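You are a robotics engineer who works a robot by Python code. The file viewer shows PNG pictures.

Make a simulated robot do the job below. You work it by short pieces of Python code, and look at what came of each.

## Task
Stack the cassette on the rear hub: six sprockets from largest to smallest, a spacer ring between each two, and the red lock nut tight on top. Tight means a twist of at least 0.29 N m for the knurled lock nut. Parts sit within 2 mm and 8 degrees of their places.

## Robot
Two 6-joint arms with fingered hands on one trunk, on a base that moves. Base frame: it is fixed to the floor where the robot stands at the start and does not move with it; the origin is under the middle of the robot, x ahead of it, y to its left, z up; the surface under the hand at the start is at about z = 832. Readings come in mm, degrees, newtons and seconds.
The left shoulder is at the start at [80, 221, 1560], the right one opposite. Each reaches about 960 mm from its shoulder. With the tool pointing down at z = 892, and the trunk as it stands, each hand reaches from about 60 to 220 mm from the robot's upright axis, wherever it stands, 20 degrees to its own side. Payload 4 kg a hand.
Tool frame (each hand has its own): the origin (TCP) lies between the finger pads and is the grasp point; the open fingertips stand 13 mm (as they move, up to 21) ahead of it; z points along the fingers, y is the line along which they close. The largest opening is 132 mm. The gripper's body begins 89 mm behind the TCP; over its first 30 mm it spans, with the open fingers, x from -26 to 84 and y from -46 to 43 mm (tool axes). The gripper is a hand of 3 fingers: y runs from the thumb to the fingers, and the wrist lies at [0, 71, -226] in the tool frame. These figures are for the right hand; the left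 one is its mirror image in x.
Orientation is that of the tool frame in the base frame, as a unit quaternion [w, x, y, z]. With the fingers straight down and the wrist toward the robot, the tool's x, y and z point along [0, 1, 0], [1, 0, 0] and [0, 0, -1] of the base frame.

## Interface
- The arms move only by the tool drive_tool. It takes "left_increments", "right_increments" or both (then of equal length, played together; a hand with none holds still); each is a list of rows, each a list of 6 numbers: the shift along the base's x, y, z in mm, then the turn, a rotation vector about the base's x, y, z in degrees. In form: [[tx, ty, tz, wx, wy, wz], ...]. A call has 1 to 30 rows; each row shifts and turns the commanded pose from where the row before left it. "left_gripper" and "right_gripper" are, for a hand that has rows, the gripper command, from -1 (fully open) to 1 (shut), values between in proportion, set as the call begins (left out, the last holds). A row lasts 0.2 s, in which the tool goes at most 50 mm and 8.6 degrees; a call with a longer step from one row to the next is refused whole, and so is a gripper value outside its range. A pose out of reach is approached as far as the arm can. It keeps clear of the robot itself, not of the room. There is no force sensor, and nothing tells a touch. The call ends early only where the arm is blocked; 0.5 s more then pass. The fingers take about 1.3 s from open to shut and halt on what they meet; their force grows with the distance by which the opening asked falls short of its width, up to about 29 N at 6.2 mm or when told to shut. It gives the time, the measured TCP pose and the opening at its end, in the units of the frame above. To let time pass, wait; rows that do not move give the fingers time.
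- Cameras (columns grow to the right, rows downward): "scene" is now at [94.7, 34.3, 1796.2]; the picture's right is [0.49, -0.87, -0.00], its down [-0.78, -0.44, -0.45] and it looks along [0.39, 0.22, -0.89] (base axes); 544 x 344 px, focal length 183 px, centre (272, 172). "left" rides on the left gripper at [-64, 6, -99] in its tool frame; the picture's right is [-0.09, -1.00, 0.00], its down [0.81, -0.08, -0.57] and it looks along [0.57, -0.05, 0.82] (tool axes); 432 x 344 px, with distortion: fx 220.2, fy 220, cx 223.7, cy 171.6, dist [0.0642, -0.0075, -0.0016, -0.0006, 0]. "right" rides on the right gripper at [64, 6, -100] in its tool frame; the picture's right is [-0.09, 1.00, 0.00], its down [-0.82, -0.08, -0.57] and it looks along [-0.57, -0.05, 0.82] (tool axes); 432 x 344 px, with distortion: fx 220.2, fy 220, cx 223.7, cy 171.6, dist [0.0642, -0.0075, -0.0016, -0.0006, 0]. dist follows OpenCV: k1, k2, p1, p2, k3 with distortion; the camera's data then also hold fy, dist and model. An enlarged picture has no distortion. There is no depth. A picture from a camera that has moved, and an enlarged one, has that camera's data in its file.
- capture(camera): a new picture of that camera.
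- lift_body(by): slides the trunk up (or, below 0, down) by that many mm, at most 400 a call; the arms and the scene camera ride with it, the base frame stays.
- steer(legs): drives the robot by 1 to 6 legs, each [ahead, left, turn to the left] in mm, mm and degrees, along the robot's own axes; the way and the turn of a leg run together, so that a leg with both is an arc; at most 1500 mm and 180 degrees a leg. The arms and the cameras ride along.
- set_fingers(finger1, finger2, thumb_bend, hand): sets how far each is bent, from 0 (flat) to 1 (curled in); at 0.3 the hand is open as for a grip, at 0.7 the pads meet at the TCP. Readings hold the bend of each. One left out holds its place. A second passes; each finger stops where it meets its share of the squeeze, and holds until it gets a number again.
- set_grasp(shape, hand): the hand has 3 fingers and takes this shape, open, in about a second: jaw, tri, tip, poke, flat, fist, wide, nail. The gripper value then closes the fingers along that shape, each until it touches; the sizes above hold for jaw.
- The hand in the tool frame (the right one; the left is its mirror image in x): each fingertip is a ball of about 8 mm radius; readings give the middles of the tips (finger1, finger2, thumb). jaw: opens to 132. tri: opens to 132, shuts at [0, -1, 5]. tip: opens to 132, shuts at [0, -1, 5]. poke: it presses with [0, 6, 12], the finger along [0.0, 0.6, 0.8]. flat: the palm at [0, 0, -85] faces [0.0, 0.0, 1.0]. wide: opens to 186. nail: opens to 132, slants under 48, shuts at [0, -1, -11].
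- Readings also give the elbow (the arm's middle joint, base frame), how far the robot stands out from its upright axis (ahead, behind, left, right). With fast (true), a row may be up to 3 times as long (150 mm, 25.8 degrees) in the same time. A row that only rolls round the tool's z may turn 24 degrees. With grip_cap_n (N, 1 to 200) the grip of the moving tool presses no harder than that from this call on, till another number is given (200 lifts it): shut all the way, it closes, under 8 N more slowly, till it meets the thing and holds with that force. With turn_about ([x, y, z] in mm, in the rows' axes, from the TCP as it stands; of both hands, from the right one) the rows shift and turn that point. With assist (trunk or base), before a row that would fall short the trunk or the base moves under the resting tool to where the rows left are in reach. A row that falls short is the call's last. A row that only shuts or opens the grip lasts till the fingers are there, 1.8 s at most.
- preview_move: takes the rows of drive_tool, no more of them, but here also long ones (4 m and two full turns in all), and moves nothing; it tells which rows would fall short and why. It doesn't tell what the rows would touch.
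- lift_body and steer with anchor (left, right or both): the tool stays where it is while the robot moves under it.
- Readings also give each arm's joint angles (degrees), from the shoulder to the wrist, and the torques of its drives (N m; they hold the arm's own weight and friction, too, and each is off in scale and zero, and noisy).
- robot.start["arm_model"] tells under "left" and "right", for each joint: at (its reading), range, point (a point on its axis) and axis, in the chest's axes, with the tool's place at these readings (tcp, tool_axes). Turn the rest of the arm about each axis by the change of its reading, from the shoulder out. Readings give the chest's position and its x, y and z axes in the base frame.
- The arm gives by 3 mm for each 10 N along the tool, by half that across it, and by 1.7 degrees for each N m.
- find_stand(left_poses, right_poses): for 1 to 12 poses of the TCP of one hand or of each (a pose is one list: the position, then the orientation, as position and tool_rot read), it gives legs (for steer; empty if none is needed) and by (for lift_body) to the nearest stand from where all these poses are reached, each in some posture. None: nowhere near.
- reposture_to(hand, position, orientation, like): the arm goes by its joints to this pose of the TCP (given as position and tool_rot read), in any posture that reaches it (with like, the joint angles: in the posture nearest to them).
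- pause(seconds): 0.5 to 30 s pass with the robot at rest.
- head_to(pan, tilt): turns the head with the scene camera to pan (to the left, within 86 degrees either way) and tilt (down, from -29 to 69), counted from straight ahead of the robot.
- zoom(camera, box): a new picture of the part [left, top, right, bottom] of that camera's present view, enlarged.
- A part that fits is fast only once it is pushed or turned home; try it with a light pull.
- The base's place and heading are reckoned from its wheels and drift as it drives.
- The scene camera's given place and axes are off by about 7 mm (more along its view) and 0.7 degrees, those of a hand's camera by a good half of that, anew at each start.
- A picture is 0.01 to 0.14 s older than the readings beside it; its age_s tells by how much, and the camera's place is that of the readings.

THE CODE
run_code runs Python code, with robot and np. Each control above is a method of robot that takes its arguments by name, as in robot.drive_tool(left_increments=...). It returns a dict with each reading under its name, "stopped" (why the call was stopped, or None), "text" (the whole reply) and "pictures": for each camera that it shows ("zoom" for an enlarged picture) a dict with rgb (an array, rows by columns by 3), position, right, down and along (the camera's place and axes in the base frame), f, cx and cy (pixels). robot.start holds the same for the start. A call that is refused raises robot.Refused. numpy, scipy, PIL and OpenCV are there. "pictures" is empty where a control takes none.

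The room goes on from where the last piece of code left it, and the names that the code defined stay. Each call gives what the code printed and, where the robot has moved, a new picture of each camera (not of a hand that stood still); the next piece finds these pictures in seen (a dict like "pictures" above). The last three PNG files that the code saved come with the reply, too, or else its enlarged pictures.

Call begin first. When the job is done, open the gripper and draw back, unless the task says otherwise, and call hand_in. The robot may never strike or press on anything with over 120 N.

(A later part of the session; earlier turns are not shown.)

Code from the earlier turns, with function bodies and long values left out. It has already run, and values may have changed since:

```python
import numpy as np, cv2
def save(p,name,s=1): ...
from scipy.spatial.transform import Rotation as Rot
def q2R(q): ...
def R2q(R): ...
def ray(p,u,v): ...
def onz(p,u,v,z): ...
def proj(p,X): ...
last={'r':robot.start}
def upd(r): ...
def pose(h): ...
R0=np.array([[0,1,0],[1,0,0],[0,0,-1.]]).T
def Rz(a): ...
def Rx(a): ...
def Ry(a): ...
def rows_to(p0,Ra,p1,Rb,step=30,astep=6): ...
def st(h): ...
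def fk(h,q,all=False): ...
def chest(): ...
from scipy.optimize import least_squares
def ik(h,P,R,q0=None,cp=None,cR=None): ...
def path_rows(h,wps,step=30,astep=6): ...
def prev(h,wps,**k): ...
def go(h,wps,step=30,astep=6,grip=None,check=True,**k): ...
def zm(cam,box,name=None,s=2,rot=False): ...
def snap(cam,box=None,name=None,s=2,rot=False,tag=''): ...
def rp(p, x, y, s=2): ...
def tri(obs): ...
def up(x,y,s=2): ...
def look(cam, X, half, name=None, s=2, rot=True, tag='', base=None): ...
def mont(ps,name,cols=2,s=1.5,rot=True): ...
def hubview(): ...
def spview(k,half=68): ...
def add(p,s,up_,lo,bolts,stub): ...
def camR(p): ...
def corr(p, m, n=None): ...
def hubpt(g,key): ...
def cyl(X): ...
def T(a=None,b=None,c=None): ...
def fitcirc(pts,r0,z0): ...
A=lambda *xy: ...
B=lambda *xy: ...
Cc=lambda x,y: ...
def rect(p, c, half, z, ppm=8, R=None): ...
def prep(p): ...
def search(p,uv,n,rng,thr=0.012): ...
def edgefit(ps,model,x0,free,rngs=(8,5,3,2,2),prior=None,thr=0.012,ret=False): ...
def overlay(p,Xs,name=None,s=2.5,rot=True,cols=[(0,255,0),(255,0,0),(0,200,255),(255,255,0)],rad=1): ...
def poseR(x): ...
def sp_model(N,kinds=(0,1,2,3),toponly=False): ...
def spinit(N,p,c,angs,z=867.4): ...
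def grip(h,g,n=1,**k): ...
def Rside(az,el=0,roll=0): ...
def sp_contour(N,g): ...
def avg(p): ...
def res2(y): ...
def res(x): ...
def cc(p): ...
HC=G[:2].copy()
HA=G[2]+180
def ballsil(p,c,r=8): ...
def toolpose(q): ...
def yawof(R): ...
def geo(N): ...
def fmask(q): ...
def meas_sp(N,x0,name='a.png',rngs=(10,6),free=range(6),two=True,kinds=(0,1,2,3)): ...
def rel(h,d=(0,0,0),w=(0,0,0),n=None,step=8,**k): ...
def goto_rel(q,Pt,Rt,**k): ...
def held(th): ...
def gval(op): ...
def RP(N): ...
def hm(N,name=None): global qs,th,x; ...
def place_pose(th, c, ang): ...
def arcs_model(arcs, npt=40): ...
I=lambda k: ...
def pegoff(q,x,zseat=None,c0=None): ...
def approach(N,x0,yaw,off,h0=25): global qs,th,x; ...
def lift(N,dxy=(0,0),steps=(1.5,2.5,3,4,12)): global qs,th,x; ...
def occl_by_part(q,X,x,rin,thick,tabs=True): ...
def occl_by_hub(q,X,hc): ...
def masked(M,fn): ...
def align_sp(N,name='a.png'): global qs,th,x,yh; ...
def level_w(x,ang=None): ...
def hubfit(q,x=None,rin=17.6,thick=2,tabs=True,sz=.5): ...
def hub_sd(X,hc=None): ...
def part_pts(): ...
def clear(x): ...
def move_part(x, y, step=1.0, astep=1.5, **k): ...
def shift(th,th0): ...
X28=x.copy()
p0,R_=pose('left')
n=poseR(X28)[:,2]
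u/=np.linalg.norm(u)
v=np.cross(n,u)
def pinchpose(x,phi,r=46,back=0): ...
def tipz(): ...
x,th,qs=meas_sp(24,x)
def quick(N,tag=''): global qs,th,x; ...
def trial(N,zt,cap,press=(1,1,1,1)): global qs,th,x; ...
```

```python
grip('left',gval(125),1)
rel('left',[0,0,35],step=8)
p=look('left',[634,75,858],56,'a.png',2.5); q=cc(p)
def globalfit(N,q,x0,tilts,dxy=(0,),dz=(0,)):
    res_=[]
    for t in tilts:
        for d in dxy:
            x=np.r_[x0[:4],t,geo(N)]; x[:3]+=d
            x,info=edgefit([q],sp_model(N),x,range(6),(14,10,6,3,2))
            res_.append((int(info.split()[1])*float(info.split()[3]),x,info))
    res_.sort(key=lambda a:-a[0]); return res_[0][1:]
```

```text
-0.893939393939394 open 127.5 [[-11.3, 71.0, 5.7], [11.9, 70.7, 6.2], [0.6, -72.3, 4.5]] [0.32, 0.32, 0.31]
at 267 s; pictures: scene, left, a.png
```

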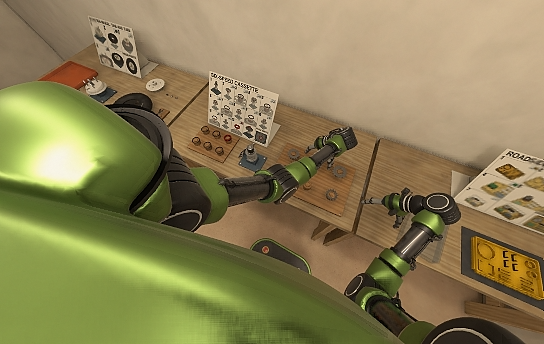

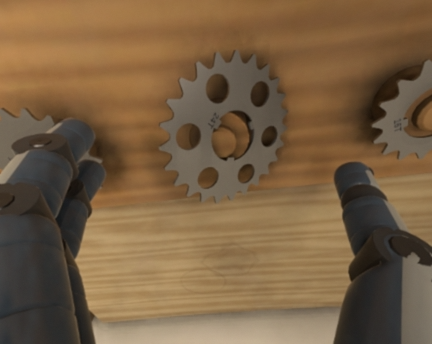

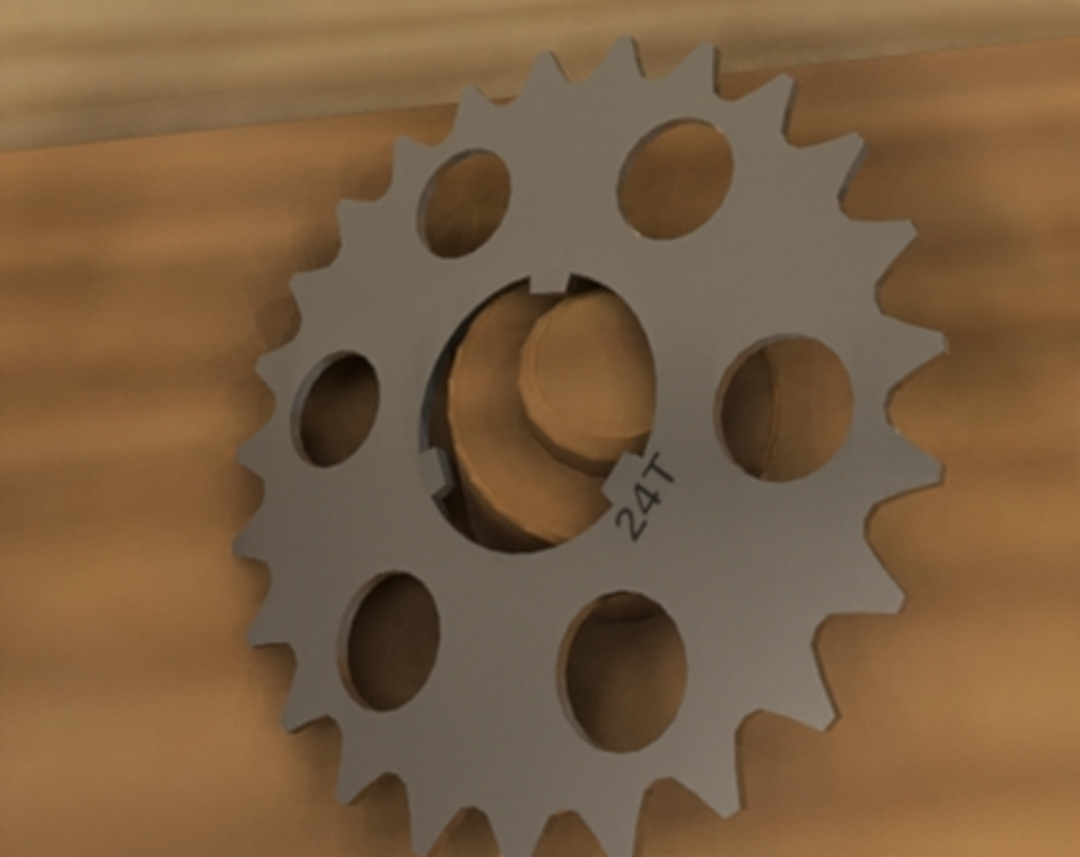

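```python
def fit_holes(N,q,pts2,s,inits):
    rhc=geo(N)[3]; L=np.array([[rhc*np.cos(np.radians(a)),rhc*np.sin(np.radians(a)),0] for a in (30,90,150,210,270,330)])
    uv=np.array([rp(q,*p_,s) for p_ in pts2]); best=None
    for y0 in inits:
        r=least_squares(lambda y:(proj(q,L@poseR(y).T+y[:3])-uv).ravel(),y0)
        if best is None or r.cost<best.cost: best=r
    return edgefit([q],sp_model(N),np.r_[best.x,geo(N)],range(6),(5,3,2,2))
x,info=fit_holes(24,q,[(783,407),(676,179),(464,203),(335,409),(389,641),(622,671)],2.5,[[634,78,860,-138,-30,0]])
print(x[:6].round(2),info); X24=x.copy()
a=np.radians(np.arange(0,360,5.)); rim=np.c_[48.65*np.cos(a),48.65*np.sin(a),0*a-2]@poseR(x).T+x[:3]; print(rim[rim[:,2].argmin()],rim[rim[:,2].argmax()])
n=poseR(X24)[:,2]; Rt=Rot.from_rotvec([X24[4],X24[5],0],degrees=True).as_matrix()
for yaw in list(range(-190,-130,10))+list(range(-50,20,10)):
    R=Rt@Rz(yaw)@R0; P=X24[:3]+n*2.5; q_,e=ik('left',P,R,q0=[-20,10,0,70,-20 if yaw<0 else 20,-90,max(-170,yaw+20)])
    q2_,e2=ik('left',P+n*40,R,q0=q_)
    tips=np.array([[-12,60,5],[12,60,5],[0,-61,4],[-64,6,-99]])@R.T+P
    print(yaw,q_.round(),round(e,1),q2_[4:].round(),round(e2,1),tips[:,2].round(),tips[3].round())
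```

```text
[ 631.36   77.63  861.32 -135.94  -32.5    -6.86] n 603 inl 0.98 med 0.09
[621.40914139 115.97698467 833.0211435 ] [641.77213112  37.13398002 886.27918765]
-190 [  -8.   11.    0.   77.   20.  -36. -172.] 44.5 [  21.  -43. -172.] 45.5 [841. 853. 873. 912.] [627. 186. 912.]
-180 [  -5.   12.    0.   74.   25.  -37. -172.] 17.4 [  25.  -44. -172.] 17.1 [846. 859. 867. 911.] [616. 186. 911.]
-170 [  -4.   13.    0.   73.   23.  -38. -165.] 0.0 [  23.  -45. -165.] 0.0 [852. 865. 861. 911.] [605. 184. 911.]
-160 [  -5.   13.    0.   73.   12.  -41. -148.] 0.0 [  13.  -48. -150.] 0.0 [857. 870. 855. 912.] [594. 180. 912.]
-150 [  -6.   14.    0.   73.    4.  -46. -134.] 0.0 [   6.  -53. -137.] 0.0 [863. 876. 850. 914.] [585. 175. 914.]
-140 [  -7.   15.    0.   73.   -2.  -52. -122.] 0.0 [  -0.  -58. -125.] 0.0 [869. 881. 844. 917.] [576. 169. 917.]
-50 [ -6.  35.   0.  45.   3. -97. -49.] 0.0 [   2. -106.  -51.] 0.0 [891. 885. 831. 966.] [574.  92. 966.]
-40 [ -6.  37.   0.  39.   7. -99. -42.] 0.0 [   6. -108.  -43.] 0.0 [889. 881. 834. 970.] [582.  86. 970.]
-30 [  -5.   40.    0.   33.   11. -100.  -35.] 0.0 [  11. -110.  -35.] 0.0 [886. 876. 838. 975.] [591.  82. 975.]
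-20 [  -4.   44.    0.   26.   16. -100.  -28.] 0.0 [  16. -112.  -26.] 0.0 [882. 871. 842. 978.] [602.  79. 978.]
-10 [ -3.  50.   0.  12.  21. -96. -23.] 0.3 [ 20. -96. -26.] 12.8 [878. 865. 848. 980.] [613.  78. 980.]
0 [ -2.  50.   0.  12.  27. -97. -15.] 3.4 [ 25. -98. -19.] 9.7 [872. 860. 853. 981.] [624.  78. 981.]
10 [ -1.  49.   0.  12.  33. -98.  -8.] 5.4 [ 31. -99. -11.] 7.5 [867. 854. 859. 981.] [635.  80. 981.]
at 267 s; pictures: none, as the robot has not moved
```

```python
def servo_grip(N,x0,Rg,off,pre=(30,9)):
    global x,th,qs
    off=np.array(off,float); nn=-Rg[:,2]
    x,th,qs=meas_sp(N,x0,None,two=False)
    goto_rel(qs[0],x[:3]-Rg@off+nn*pre[1],Rg,step=4)
    x,th,qs=meas_sp(N,x,None,two=False)
    for k in range(4):
        goto_rel(qs[0],x[:3]-Rg@off,Rg,step=2)
        x,th,qs=meas_sp(N,x,None,two=False)
        e=th[0]-off
        if abs(e[2])<.4 and np.abs(e[:2]).max()<.8 and abs(th[1][1,2]+.006)<.008: break
Rg=Rt@Rz(-168)@R0@Rx(.4)
print((Rg.T@n))
grip('left',gval(118),1)
r=go('left',[([620,90,940],Rz(-130)@R0),(X24[:3]+n*65,Rg),(X24[:3]+n*30,Rg)],step=12,astep=4)
servo_grip(24,X24,Rg,[.4,.7,2.4])
quick(24,'open')
x,th,qs=meas_sp(24,x)
```

```text
[-0.         -0.00698126 -0.99997563]
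-0.7878787878787878 open 117.7 [[-11.7, 63.5, 7.7], [12.3, 63.2, 6.9], [-0.5, -62.8, 5.5]] [0.37, 0.36, 0.35]
sp 24 [ 630.72   77.15  862.02 -135.95  -32.72   -6.68] n 607 inl 0.98 med 0.19 | in tool [-1.   -0.32 28.01] normal [0.005 0.015 1.   ] yaw -167.6
 move [  2.85  -7.45 -14.68] [-0.13  0.16 -0.15]
sp 24 [ 630.99   76.88  861.19 -135.99  -32.7    -6.75] n 613 inl 0.97 med 0.20 | in tool [ 0.61  0.36 10.79] normal [-0.007  0.007  1.   ] yaw -167.7
 move [ 1.38 -4.67 -6.83] [ 0.58 -0.08 -0.08]
sp 24 [ 630.32   76.95  861.91 -135.99  -32.7    -6.79] n 614 inl 0.97 med 0.21 | in tool [1.01 2.67 2.19] normal [0.005 0.011 1.   ] yaw -167.7
 move [-1.84 -0.81  0.49] [-0.12  0.11 -0.07]
sp 24 [ 630.26   77.06  862.11 -135.96  -32.72   -6.76] n 610 inl 0.96 med 0.20 | in tool [-0.51  0.25  3.02] normal [0.006 0.006 1.   ] yaw -168.2
 move [ 0.35  0.51 -1.02] [-0.13  0.    0.41]
sp 24 [ 630.83   76.96  861.94 -136.08  -32.7    -6.8 ] n 613 inl 0.97 med 0.20 | in tool [1.01 0.16 2.31] normal [0.006 0.01  1.   ] yaw -167.8
open       z 862.0 | finger side 1.82 thumb side 2.78 roll 0.4 | xy [1.01 0.17] open 117.3 inl 0.97
sp 24 [ 630.86   76.99  862.01 -136.11  -32.71   -6.72] n 780 inl 0.91 med 0.24 | in tool [1.03 0.12 2.25] normal [0.006 0.011 1.   ] yaw -167.8
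at 279 s; pictures: scene, left, a.png
```

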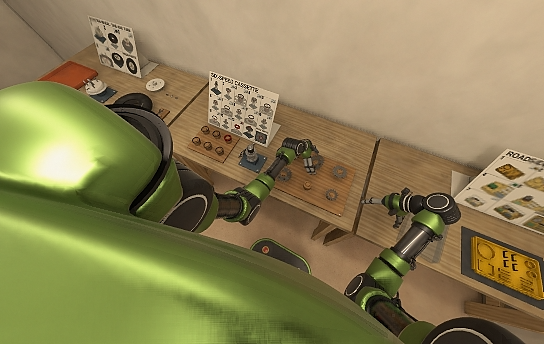

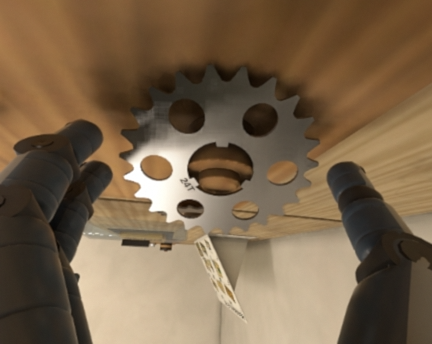

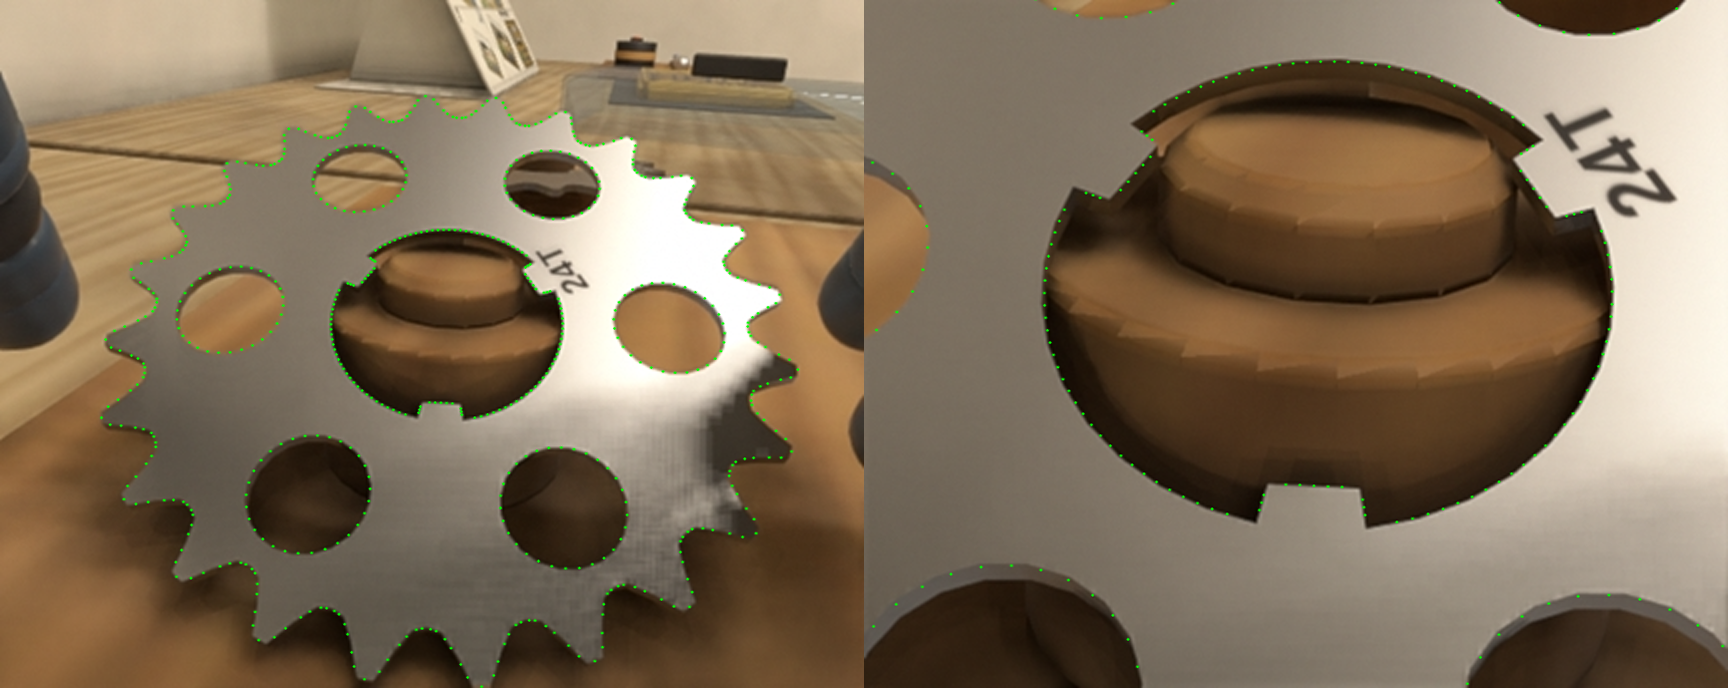

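```python
print(last['r']['left_opening'],last['r']['left_fingertips'])
r=upd(robot.pause(seconds=2)); print(r['left_opening'],r['left_fingertips'])
for op in (110,104,125,104,130,104):
    grip('left',gval(op),1)
r=upd(robot.pause(seconds=2)); print(r['left_opening'],r['left_fingertips'])
for cap in (8,200):
    grip('left',-1,1,grip_cap_n=cap); grip('left',gval(120),1); grip('left',gval(104),1)
grip('left',gval(104),1,grip_cap_n=8)
Rg=Rt@Rz(-168)@R0@Rx(-.4)
for k in range(3):
    quick(24,'open')
    if abs(th[0][2]-2.4)<.35 and abs(th[1][1,2])>0 and -th[1][1,2]<0 and np.abs(th[0][:2]-[.4,.7]).max()<.8: break
    goto_rel(qs[0],x[:3]-Rg@[.4,.7,2.4],Rg,step=2); x,th,qs=meas_sp(24,x,None,two=False)
```

```text
117.3 [[-12.4, 67.2, 5.1], [12.3, 67.3, 5.0], [-0.3, -67.8, 3.7]]
117.3 [[-12.4, 67.2, 5.1], [12.3, 67.3, 5.0], [-0.3, -67.8, 3.7]]
-0.6666666666666667 open 109.4 [[-11.2, 61.6, 4.6], [12.1, 62.7, 5.3], [-0.2, -62.7, 4.2]] [0.37, 0.37, 0.37]
-0.5757575757575757 open 103.2 [[-11.5, 59.4, 5.5], [12.1, 59.6, 5.2], [0.0, -61.8, 4.6]] [0.39, 0.39, 0.39]
-0.893939393939394 open 124.4 [[-11.9, 71.2, 4.8], [11.8, 71.3, 4.6], [0.0, -72.4, 4.2]] [0.32, 0.32, 0.32]
-0.5757575757575757 open 103.1 [[-11.6, 58.4, 5.1], [12.3, 58.7, 6.1], [0.0, -60.1, 3.6]] [0.39, 0.39, 0.39]
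-0.9696969696969697 open 129.6 [[-12.8, 72.6, 4.8], [11.9, 73.9, 4.7], [-0.5, -74.0, 3.8]] [0.3, 0.3, 0.31]
-0.5757575757575757 open 104.8 [[-11.7, 60.0, 5.8], [12.3, 60.0, 4.8], [-0.6, -62.0, 4.1]] [0.39, 0.38, 0.38]
105.0 [[-11.7, 60.0, 5.8], [12.3, 60.0, 4.8], [-0.6, -62.0, 4.1]]
-1 open 131.4 [[-11.8, 73.8, 4.8], [11.5, 73.2, 6.0], [-0.3, -74.8, 4.4]] [0.3, 0.3, 0.3]
-0.8181818181818181 open 119.2 [[-11.5, 65.7, 6.3], [11.8, 66.3, 5.7], [-0.2, -65.7, 4.5]] [0.35, 0.35, 0.34]
-0.5757575757575757 open 103.3 [[-12.0, 59.3, 4.2], [11.6, 59.9, 5.2], [0.2, -61.1, 4.3]] [0.38, 0.38, 0.39]
-1 open 132.3 [[-12.1, 74.7, 4.4], [12.0, 74.1, 4.8], [0.5, -75.5, 4.5]] [0.3, 0.3, 0.3]
-0.8181818181818181 open 121.0 [[-11.3, 65.8, 6.2], [12.3, 67.5, 6.6], [0.2, -67.5, 4.9]] [0.35, 0.34, 0.34]
-0.5757575757575757 open 103.4 [[-11.7, 59.7, 5.9], [12.4, 60.3, 5.4], [0.6, -61.8, 4.1]] [0.38, 0.39, 0.39]
-0.5757575757575757 open 102.5 [[-11.7, 59.7, 5.9], [12.4, 60.3, 5.4], [0.6, -61.8, 4.1]] [0.38, 0.38, 0.39]
open       z 861.7 | finger side 3.50 thumb side 1.19 roll -0.0 | xy [0.49 0.85] open 102.5 inl 0.96
at 297 s; pictures: scene, left, 705_zoom.png
```

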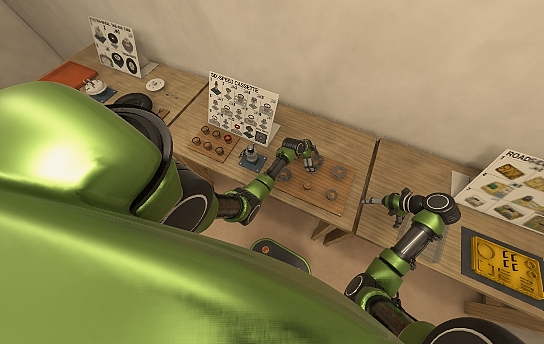

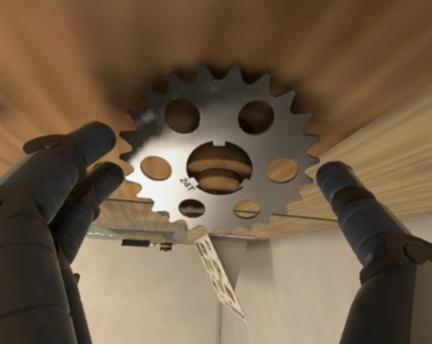

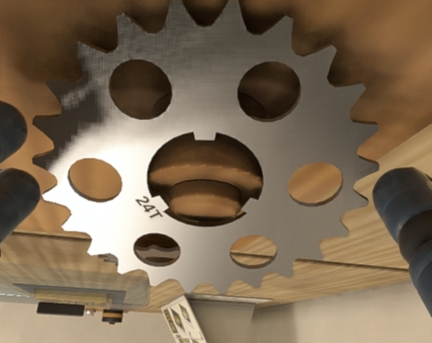

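```python
grip('left',gval(91),2,grip_cap_n=8); upd(robot.pause(seconds=.6)); print(last['r']['left_fingertips'])
quick(24,'grip'); th0=th
def safe_move(N,y,tag='',tol=(.8,2.),**k):
    move_part(x,y,**k); inl=quick(N,tag); sh=shift(th,th0)
    ok=inl>.8 and sh[0]<tol[0] and sh[1]<tol[1]
    if not ok: print('  !! stop',inl,np.round(sh,2))
    return ok
y=x[:6].copy(); ok=True
for k in range(3):
    y[:3]+=n*2+[0,0,.5]
    ok=safe_move(24,y,'up')
    if not ok: break
hm(24,'a.png')
```

```text
-0.3787878787878789 open 92.9 [[-11.4, 55.4, 5.6], [12.0, 54.3, 3.9], [-0.4, -54.8, 3.9]] [0.42, 0.41, 0.42]
[[-11.4, 55.4, 5.6], [12.5, 54.9, 5.8], [-0.4, -54.8, 3.9]]
grip       z 861.3 | finger side 3.89 thumb side 0.65 roll -0.5 | xy [-0.25  0.89] open 92.9 inl 0.95
up         z 862.2 | finger side 4.11 thumb side -2.39 roll -0.2 | xy [-2.69  0.36] open 92.9 inl 0.93
  !! stop 0.93 [2.86 1.95]
sp 24 [ 629.18   82.85  862.25 -128.9   -31.13  -11.  ] n 735 inl 0.86 med 0.30 | in tool [-2.69  0.32  0.8 ] normal [-0.003 -0.064  0.998] yaw -167.8
   open 92.9 [[-12.7, 54.4, 5.6], [12.2, 54.0, 5.6], [-0.4, -54.8, 3.9]]
at 299 s; pictures: scene, left, a.png
```

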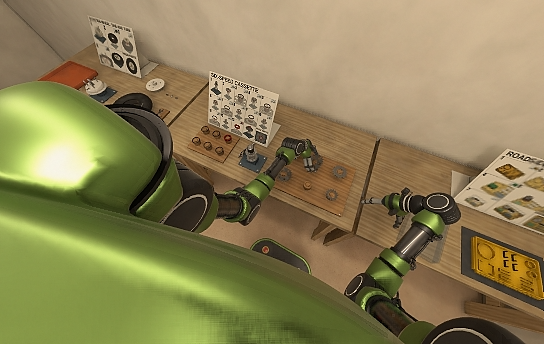

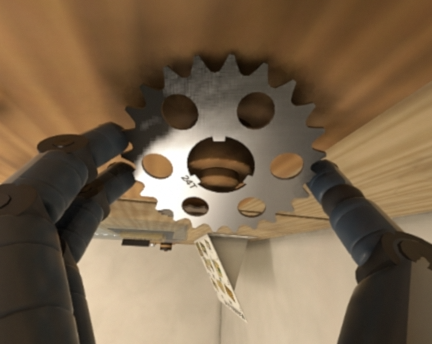

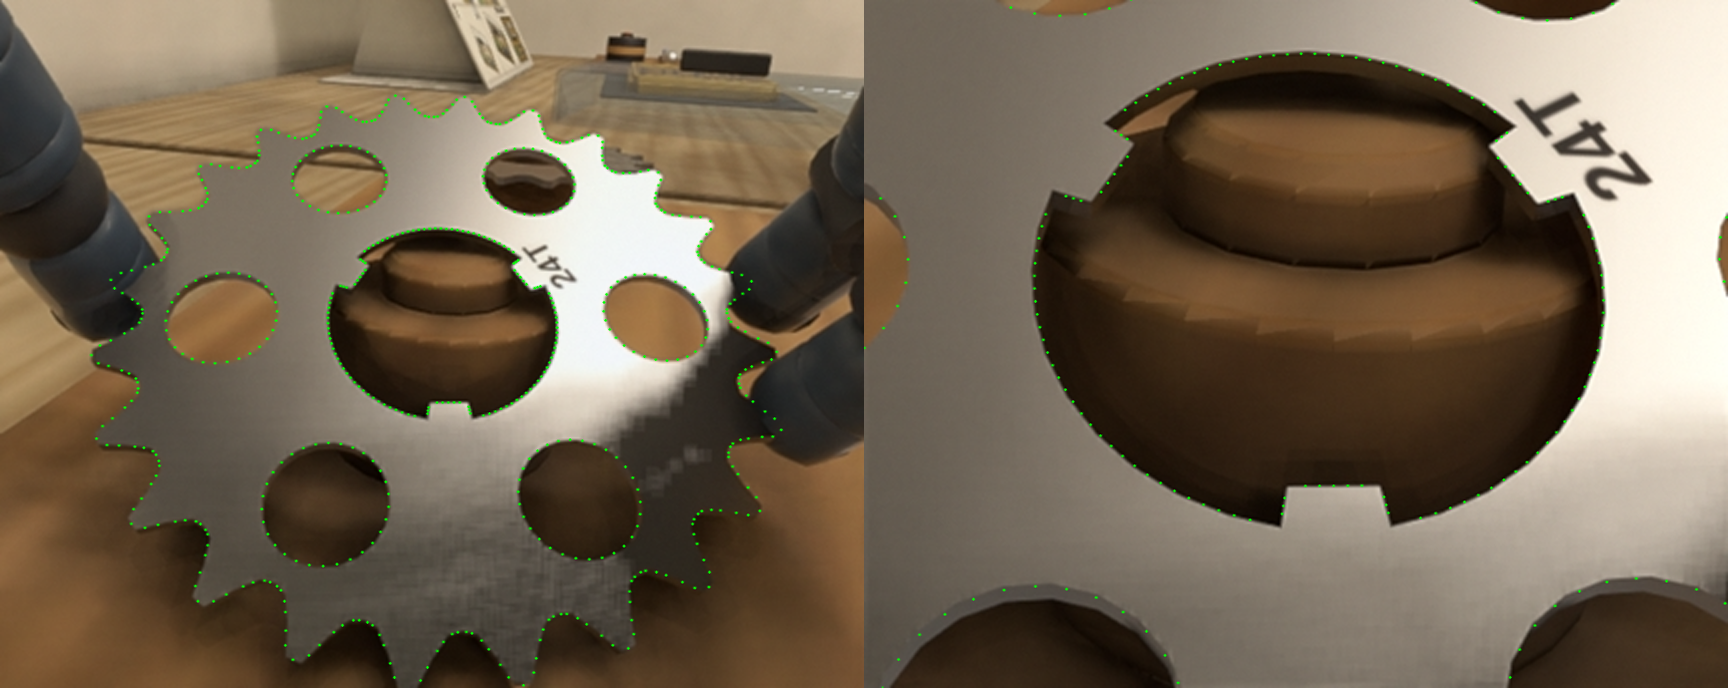

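```python
rel('left',-n*1.5,step=.7)
grip('left',gval(110),1)
x,th,qs=meas_sp(24,x,None,two=False,rngs=(16,10,6)); X24=x.copy()
def face_yaw(ang,near): # grip yaw with the thumb in the middle of a side
    return ang+15+30*np.round((near-ang-15)/30)
def grip_R(x,near):
    Rt=Rot.from_rotvec([x[4],x[5],0],degrees=True).as_matrix(); yaw=face_yaw(x[3],near); print('yaw',round(yaw,1))
    return Rt@Rz(yaw)@R0@Rx(-.5)
for near in (-150,-180):
    R=grip_R(X24,near); n=poseR(X24)[:,2]; P=X24[:3]+n*3; q_,e=ik('left',P,R)
    tips=np.array([[-12,58,5],[12,58,5],[0,-59,4],[-64,6,-99]])@R.T+P; print(q_.round(),round(e,1),tips.round().tolist())
x,th,qs=meas_sp(24,x)
```

```text
-0.6666666666666667 open 109.6 [[-11.5, 62.8, 4.5], [12.3, 62.2, 5.9], [-0.2, -62.7, 4.0]] [0.37, 0.37, 0.37]
sp 24 [ 628.32   85.57  863.39 -128.79  -30.88  -11.37] n 331 inl 0.51 med 0.69 | in tool [-5.22  0.05 -3.46] normal [-0.006 -0.071  0.997] yaw -167.7
yaw -143.8
[  -7.   12.    0.   77.   -3.  -47. -124.] 0.0 [[574.0, 61.0, 865.0], [587.0, 45.0, 877.0], [677.0, 117.0, 853.0], [571.0, 177.0, 916.0]]
yaw -173.8
[  -4.   10.    0.   76.   26.  -35. -172.] 1.0 [[571.0, 87.0, 848.0], [572.0, 66.0, 861.0], [686.0, 93.0, 870.0], [601.0, 191.0, 915.0]]
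sp 24 [ 628.24   87.    863.79 -128.13  -30.15  -11.29] n 398 inl 0.47 med 0.74 | in tool [-6.2  -0.17 -4.56] normal [-0.018 -0.072  0.997] yaw -167.7
at 302 s; pictures: scene, left, a.png
```

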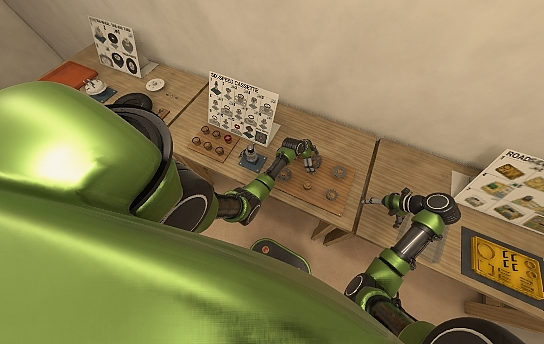

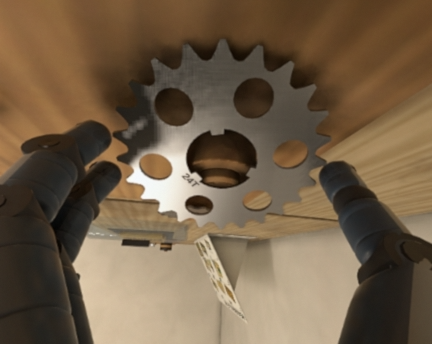

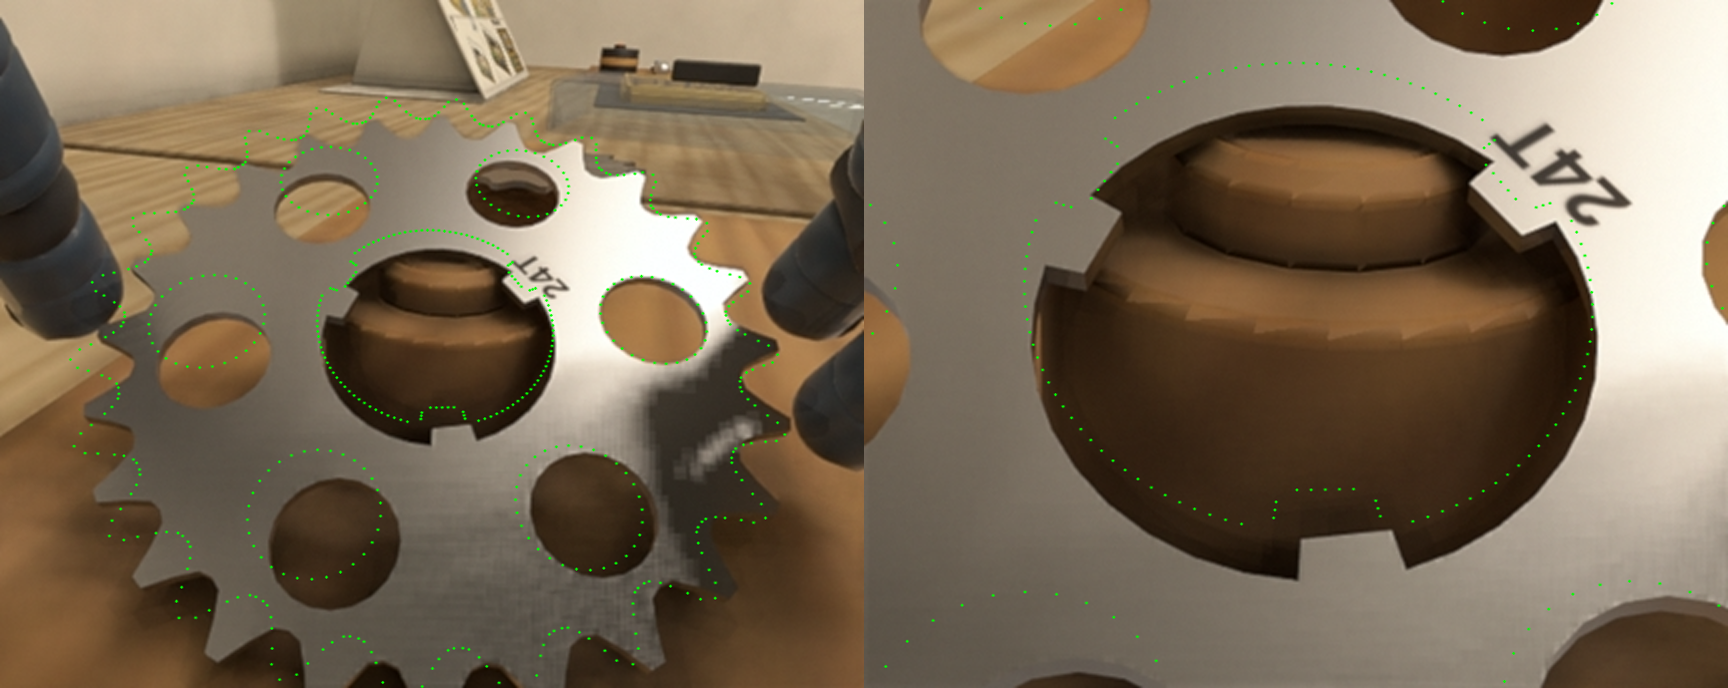

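```python
q=qs[0]
x,info=fit_holes(24,q,[(652,320),(513,193),(322,208),(214,360),(334,543),(593,514)][::1],2,[[630,84,858,a,-30,-10] for a in (-185,-125,-65)]); print(x[:6].round(2),info)
# the label lies between the first two holes marked
x[3]=(x[3]+125+30)%60-30-125
upd(robot.pause(seconds=2))
x,th,qs=meas_sp(24,x); X24=x.copy(); n=poseR(X24)[:,2]
for near in (-150,-180):
    R=grip_R(X24,near); P=X24[:3]+n*3; q_,e=ik('left',P,R)
    tips=np.array([[-12,58,5],[12,58,5],[0,-59,4],[-64,6,-99]])@R.T+P; print(q_.round(),round(e,1),tips.round().tolist())
```

```text
[ 627.84   86.57  860.52 -185.41  -31.18   -7.99] n 578 inl 0.91 med 0.22
sp 24 [ 627.94   86.59  860.6  -125.42  -31.22   -7.91] n 763 inl 0.90 med 0.27 | in tool [-7.65  0.21 -1.7 ] normal [-0.014 -0.014  1.   ] yaw -167.7
yaw -140.4
[  -7.   14.    0.   75.   -3.  -52. -123.] 0.0 [[575.0, 60.0, 867.0], [590.0, 45.0, 878.0], [675.0, 120.0, 846.0], [572.0, 177.0, 917.0]]
yaw -170.4
[  -3.   12.    0.   75.   23.  -39. -167.] 0.0 [[570.0, 86.0, 850.0], [573.0, 65.0, 863.0], [686.0, 96.0, 862.0], [601.0, 192.0, 913.0]]
at 304 s; pictures: scene, a.png
```

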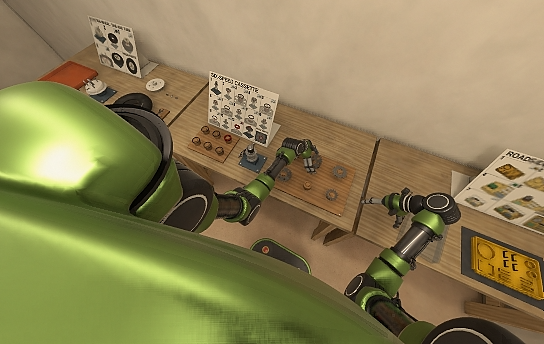

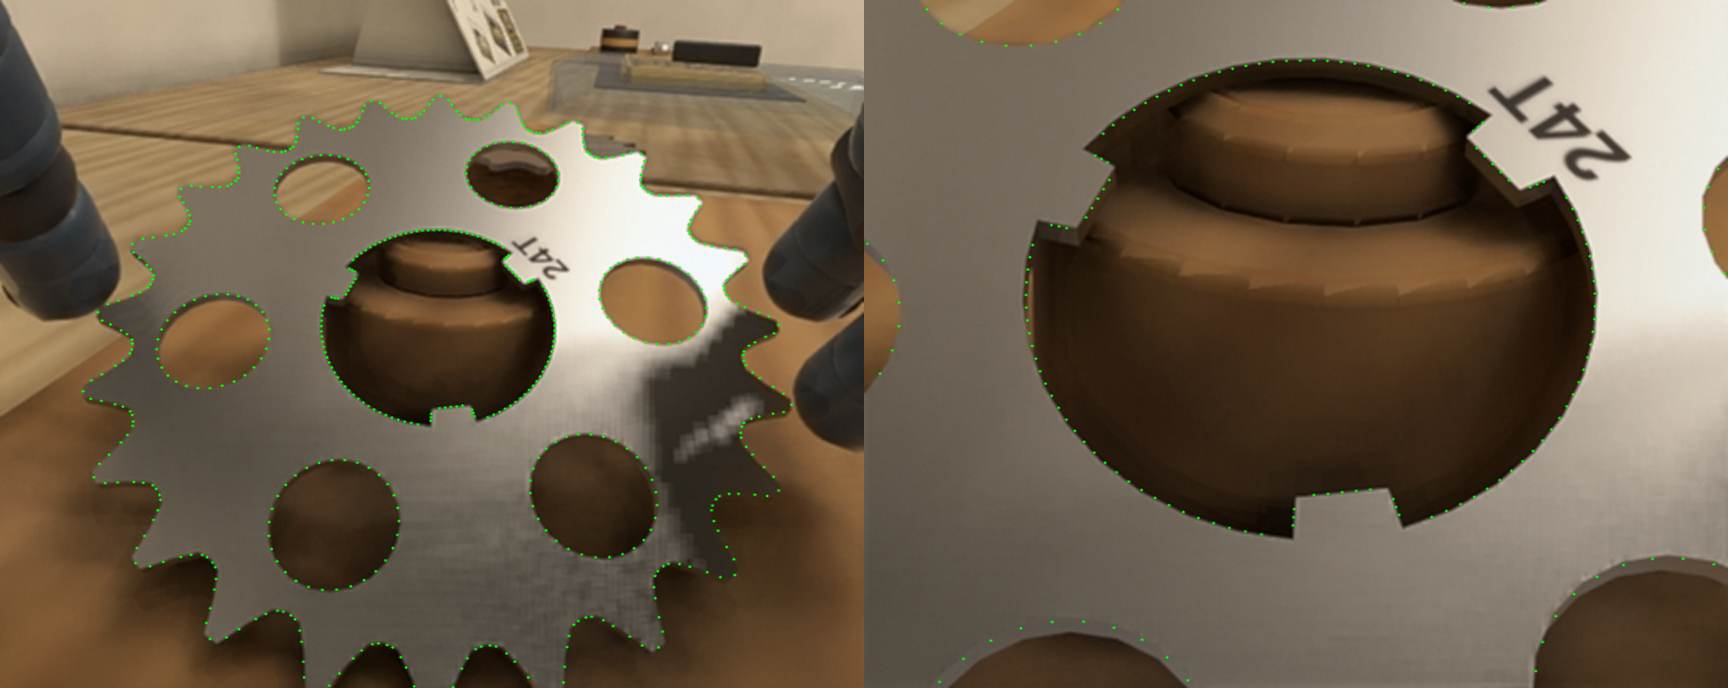

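```python
def servo_fine(N,Rg,off,it=6):
    global x,th,qs
    off=np.array(off,float); want=-Rx(-.5)[2,1]*0
    for k in range(it):
        P,R=toolpose(qs[0]); w=Rot.from_matrix(Rg@R.T).as_rotvec(degrees=True); d=x[:3]-Rg@off-P
        rel('left',d*(1 if k<2 else .7),w*(1 if k<2 else .7),step=2); 
        x0=x.copy(); P1,R1=pose('left'); th=(R1.T@(x[:3]-P1),R1.T@poseR(x))
        inl=quick(N,'servo'); assert inl>.85
        nn=-th[1][:,2]; zf=th[0][2]-nn[1]*RP(N); zt=th[0][2]+nn[1]*RP(N)
        if abs(zf-(off[2]+.45))<.5 and abs(zt-(off[2]-.45))<.4 and np.abs(th[0][:2]-off[:2]).max()<.8 and abs(nn[0])<.015: return True
    return False
Rg=grip_R(X24,-175)
print(servo_fine(24,Rg,[.4,.5,3.15],8))
grip('left',gval(101),1,grip_cap_n=10); upd(robot.pause(seconds=.6)); quick(24,'near')
grip('left',gval(89),2,grip_cap_n=10); upd(robot.pause(seconds=.6)); print(last['r']['left_fingertips'])
quick(24,'grip'); th0=th
y=x[:6].copy(); ok=True
for k in range(3):
    y[:3]+=n*1+[0,0,1.5]
    ok=safe_move(24,y,'up')
    if not ok: break
hm(24,'a.png')
```

```text
yaw -170.4
servo      z 860.4 | finger side 3.91 thumb side 2.99 roll -0.2 | xy [0.35 1.67] open 110.1 inl 0.96
servo      z 860.0 | finger side 4.21 thumb side 2.98 roll 0.3 | xy [0.82 1.05] open 110.1 inl 0.96
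servo      z 860.0 | finger side 3.54 thumb side 2.28 roll 0.3 | xy [ 0.31 -0.04] open 110.1 inl 0.96
servo      z 860.4 | finger side 3.70 thumb side 3.28 roll -0.0 | xy [0.26 1.3 ] open 110.1 inl 0.96
servo      z 860.3 | finger side 4.01 thumb side 3.07 roll -0.1 | xy [-0.31  0.05] open 110.1 inl 0.97
True
-0.5303030303030303 open 100.7 [[-11.7, 59.4, 4.6], [11.6, 58.5, 4.1], [-0.1, -59.5, 3.9]] [0.39, 0.39, 0.4]
near       z 860.3 | finger side 4.12 thumb side 2.98 roll -0.1 | xy [-0.29  0.08] open 101.1 inl 0.96
-0.3484848484848484 open 93.2 [[-12.8, 55.3, 4.7], [12.8, 54.7, 5.0], [0.1, -55.3, 4.0]] [0.41, 0.41, 0.42]
[[-12.8, 55.3, 4.7], [12.8, 54.7, 5.0], [0.1, -55.3, 4.0]]
grip       z 860.3 | finger side 3.83 thumb side 2.87 roll -0.1 | xy [-0.33  0.53] open 93.4 inl 0.95
up         z 861.9 | finger side 3.95 thumb side 3.03 roll 0.5 | xy [-0.41  0.56] open 93.4 inl 0.95
up         z 865.3 | finger side 3.94 thumb side 3.07 roll 0.6 | xy [-0.37  0.56] open 93.4 inl 0.93
up         z 866.8 | finger side 3.87 thumb side 3.04 roll 0.5 | xy [-0.43  0.55] open 93.4 inl 0.92
sp 24 [ 628.88   86.84  866.84 -125.27  -31.2    -8.12] n 743 inl 0.87 med 0.26 | in tool [-0.4   0.51  3.39] normal [ 0.008 -0.007  1.   ] yaw -169.6
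   open 93.4 [[-12.8, 55.3, 4.7], [12.8, 54.7, 5.0], [0.1, -55.3, 4.0]]
at 314 s; pictures: scene, left, a.png
```

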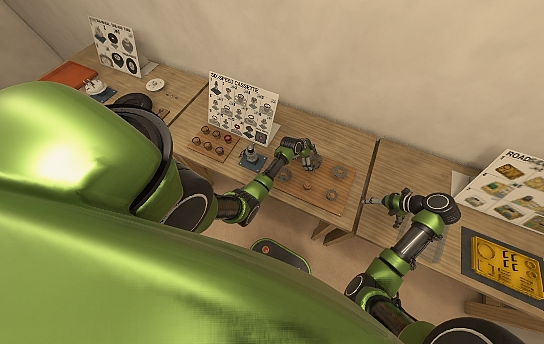

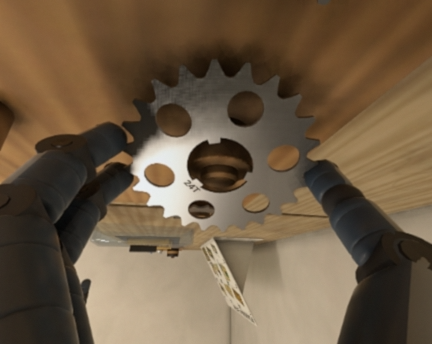

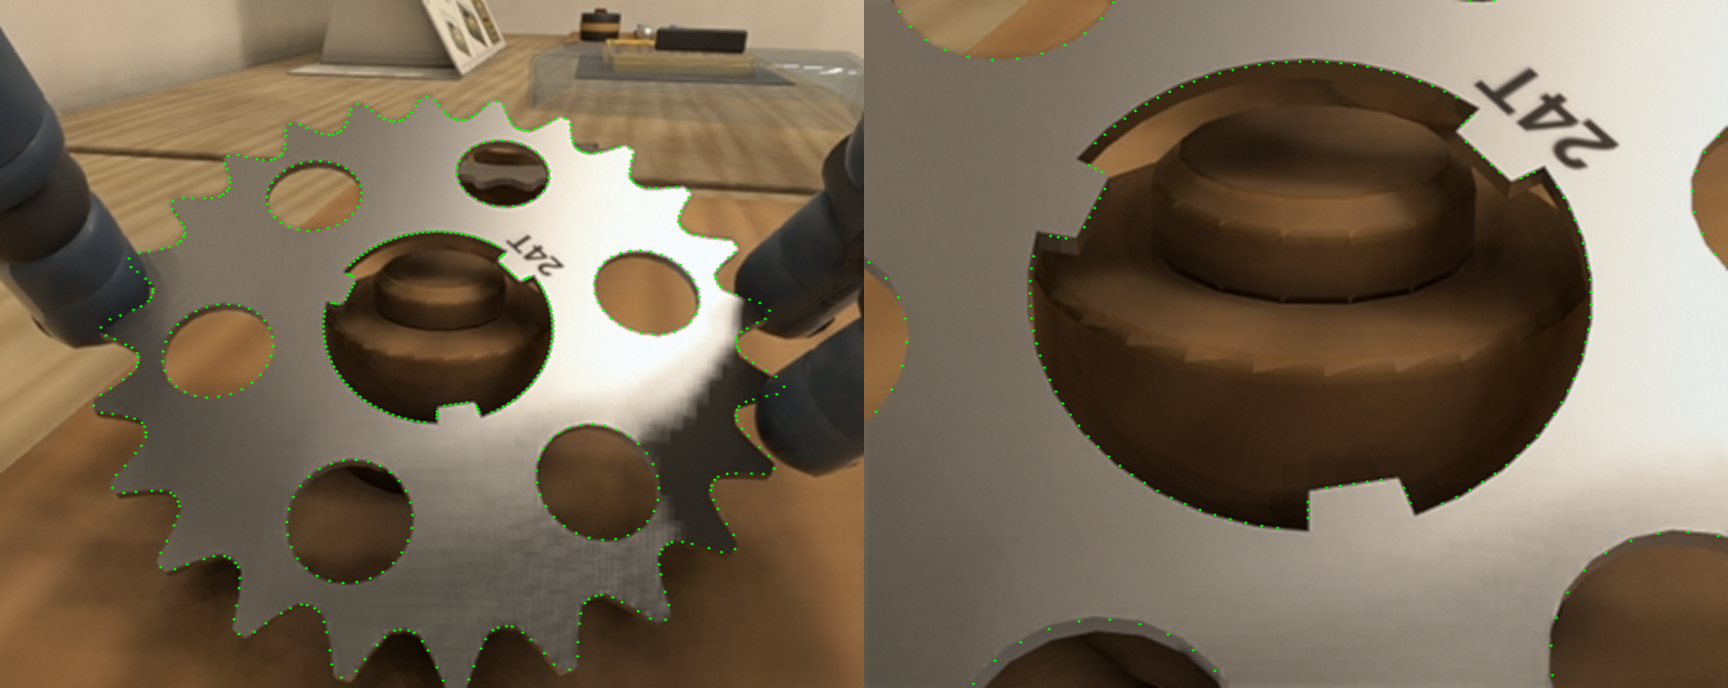

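```python
ok=True
for y in ([630,84,874,-125,-24,-6],[632,76,879,-125,-12,-3],[633.3,66.3,877,-125,0,0],[633.3,66.3,871,-125,0,0]):
    ok=safe_move(24,np.array(y,float),'level',step=2,astep=2)
    if not ok: break
if ok:
    yp=pegoff(cc(look('left',x[:3],22)),x,862.3,[633.3,66.3])
    ok=safe_move(24,np.r_[yp[:2],864.5,-125,0,0],'down')
if ok:
    yp=pegoff(cc(look('left',x[:3],22)),x,862.3,[633.3,66.3])
    ok=safe_move(24,np.r_[yp[:2],862.8,-125,0,0],'seat')
    for k in range(5):
        rel('left',[0,0,-.7],step=.35); inl=quick(24,'press'); sh=shift(th,th0)
        print(last['r']['left_position'],last['r']['left_joint torques'])
        if inl<.85 or sh[0]>.7 or sh[1]>2: break
    rel('left',[0,0,.7*k],step=.5); quick(24,'relax')
hm(24,'a.png')
```

```text
level      z 874.7 | finger side 3.88 thumb side 3.07 roll 0.5 | xy [-0.4   0.56] open 93.4 inl 0.93
level      z 879.1 | finger side 3.96 thumb side 3.08 roll 0.6 | xy [-0.36  0.54] open 93.4 inl 0.95
level      z 877.7 | finger side 4.04 thumb side 3.04 roll 0.6 | xy [-0.28  0.56] open 93.4 inl 0.98
level      z 870.0 | finger side 4.02 thumb side 2.98 roll 0.6 | xy [-0.31  0.55] open 93.4 inl 0.98
   peg [633.39  65.81 862.3 ] n 40 inl 0.82 med 0.26 part-peg [-0.16 -1.  ]
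down       z 864.4 | finger side 4.01 thumb side 2.97 roll 0.6 | xy [-0.33  0.54] open 93.4 inl 0.99
   peg [632.38  66.6  862.3 ] n 40 inl 0.80 med 0.35 part-peg [0.02 0.8 ]
seat       z 862.5 | finger side 4.05 thumb side 2.57 roll 0.5 | xy [-0.35  0.41] open 92.3 inl 0.99
press      z 862.2 | finger side 4.08 thumb side 2.53 roll 0.5 | xy [-0.34  0.39] open 92.3 inl 0.99
[634.5, 66.3, 865.9] [-0.8, 14.84, -1.06, 9.41, -0.03, 0.24, 0.29]
press      z 862.5 | finger side 4.00 thumb side 2.31 roll 0.6 | xy [-0.37  0.39] open 92.3 inl 0.99
[635.1, 65.9, 866.0] [-1.82, 14.28, -1.51, 8.56, -0.05, 0.26, 0.4]
press      z 862.5 | finger side 3.85 thumb side 2.12 roll 0.5 | xy [-0.39  0.27] open 92.3 inl 0.99
[634.9, 65.8, 865.8] [-1.8, 14.01, -0.67, 9.37, 0.1, 0.03, 0.36]
press      z 862.6 | finger side 3.79 thumb side 2.04 roll 0.6 | xy [-0.38  0.22] open 92.3 inl 0.99
[634.9, 65.8, 865.8] [-1.41, 13.52, -1.1, 8.95, -0.06, 0.04, 0.41]
press      z 862.6 | finger side 3.52 thumb side 1.80 roll 0.5 | xy [-0.4   0.11] open 92.2 inl 0.99
[634.7, 65.8, 865.6] [-1.44, 12.99, -1.31, 8.52, 0.01, -0.07, 0.36]
relax      z 862.9 | finger side 4.07 thumb side 2.40 roll 0.5 | xy [-0.33  0.18] open 92.2 inl 0.98
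sp 24 [ 634.25   66.32  862.91 -124.94    0.      0.13] n 735 inl 0.92 med 0.15 | in tool [-0.37  0.16  3.17] normal [ 0.008 -0.017  1.   ] yaw -169.8
   open 92.2 [[-12.8, 55.3, 4.7], [12.8, 54.7, 5.0], [0.1, -55.3, 4.0]]
at 327 s; pictures: scene, left, a.png
```

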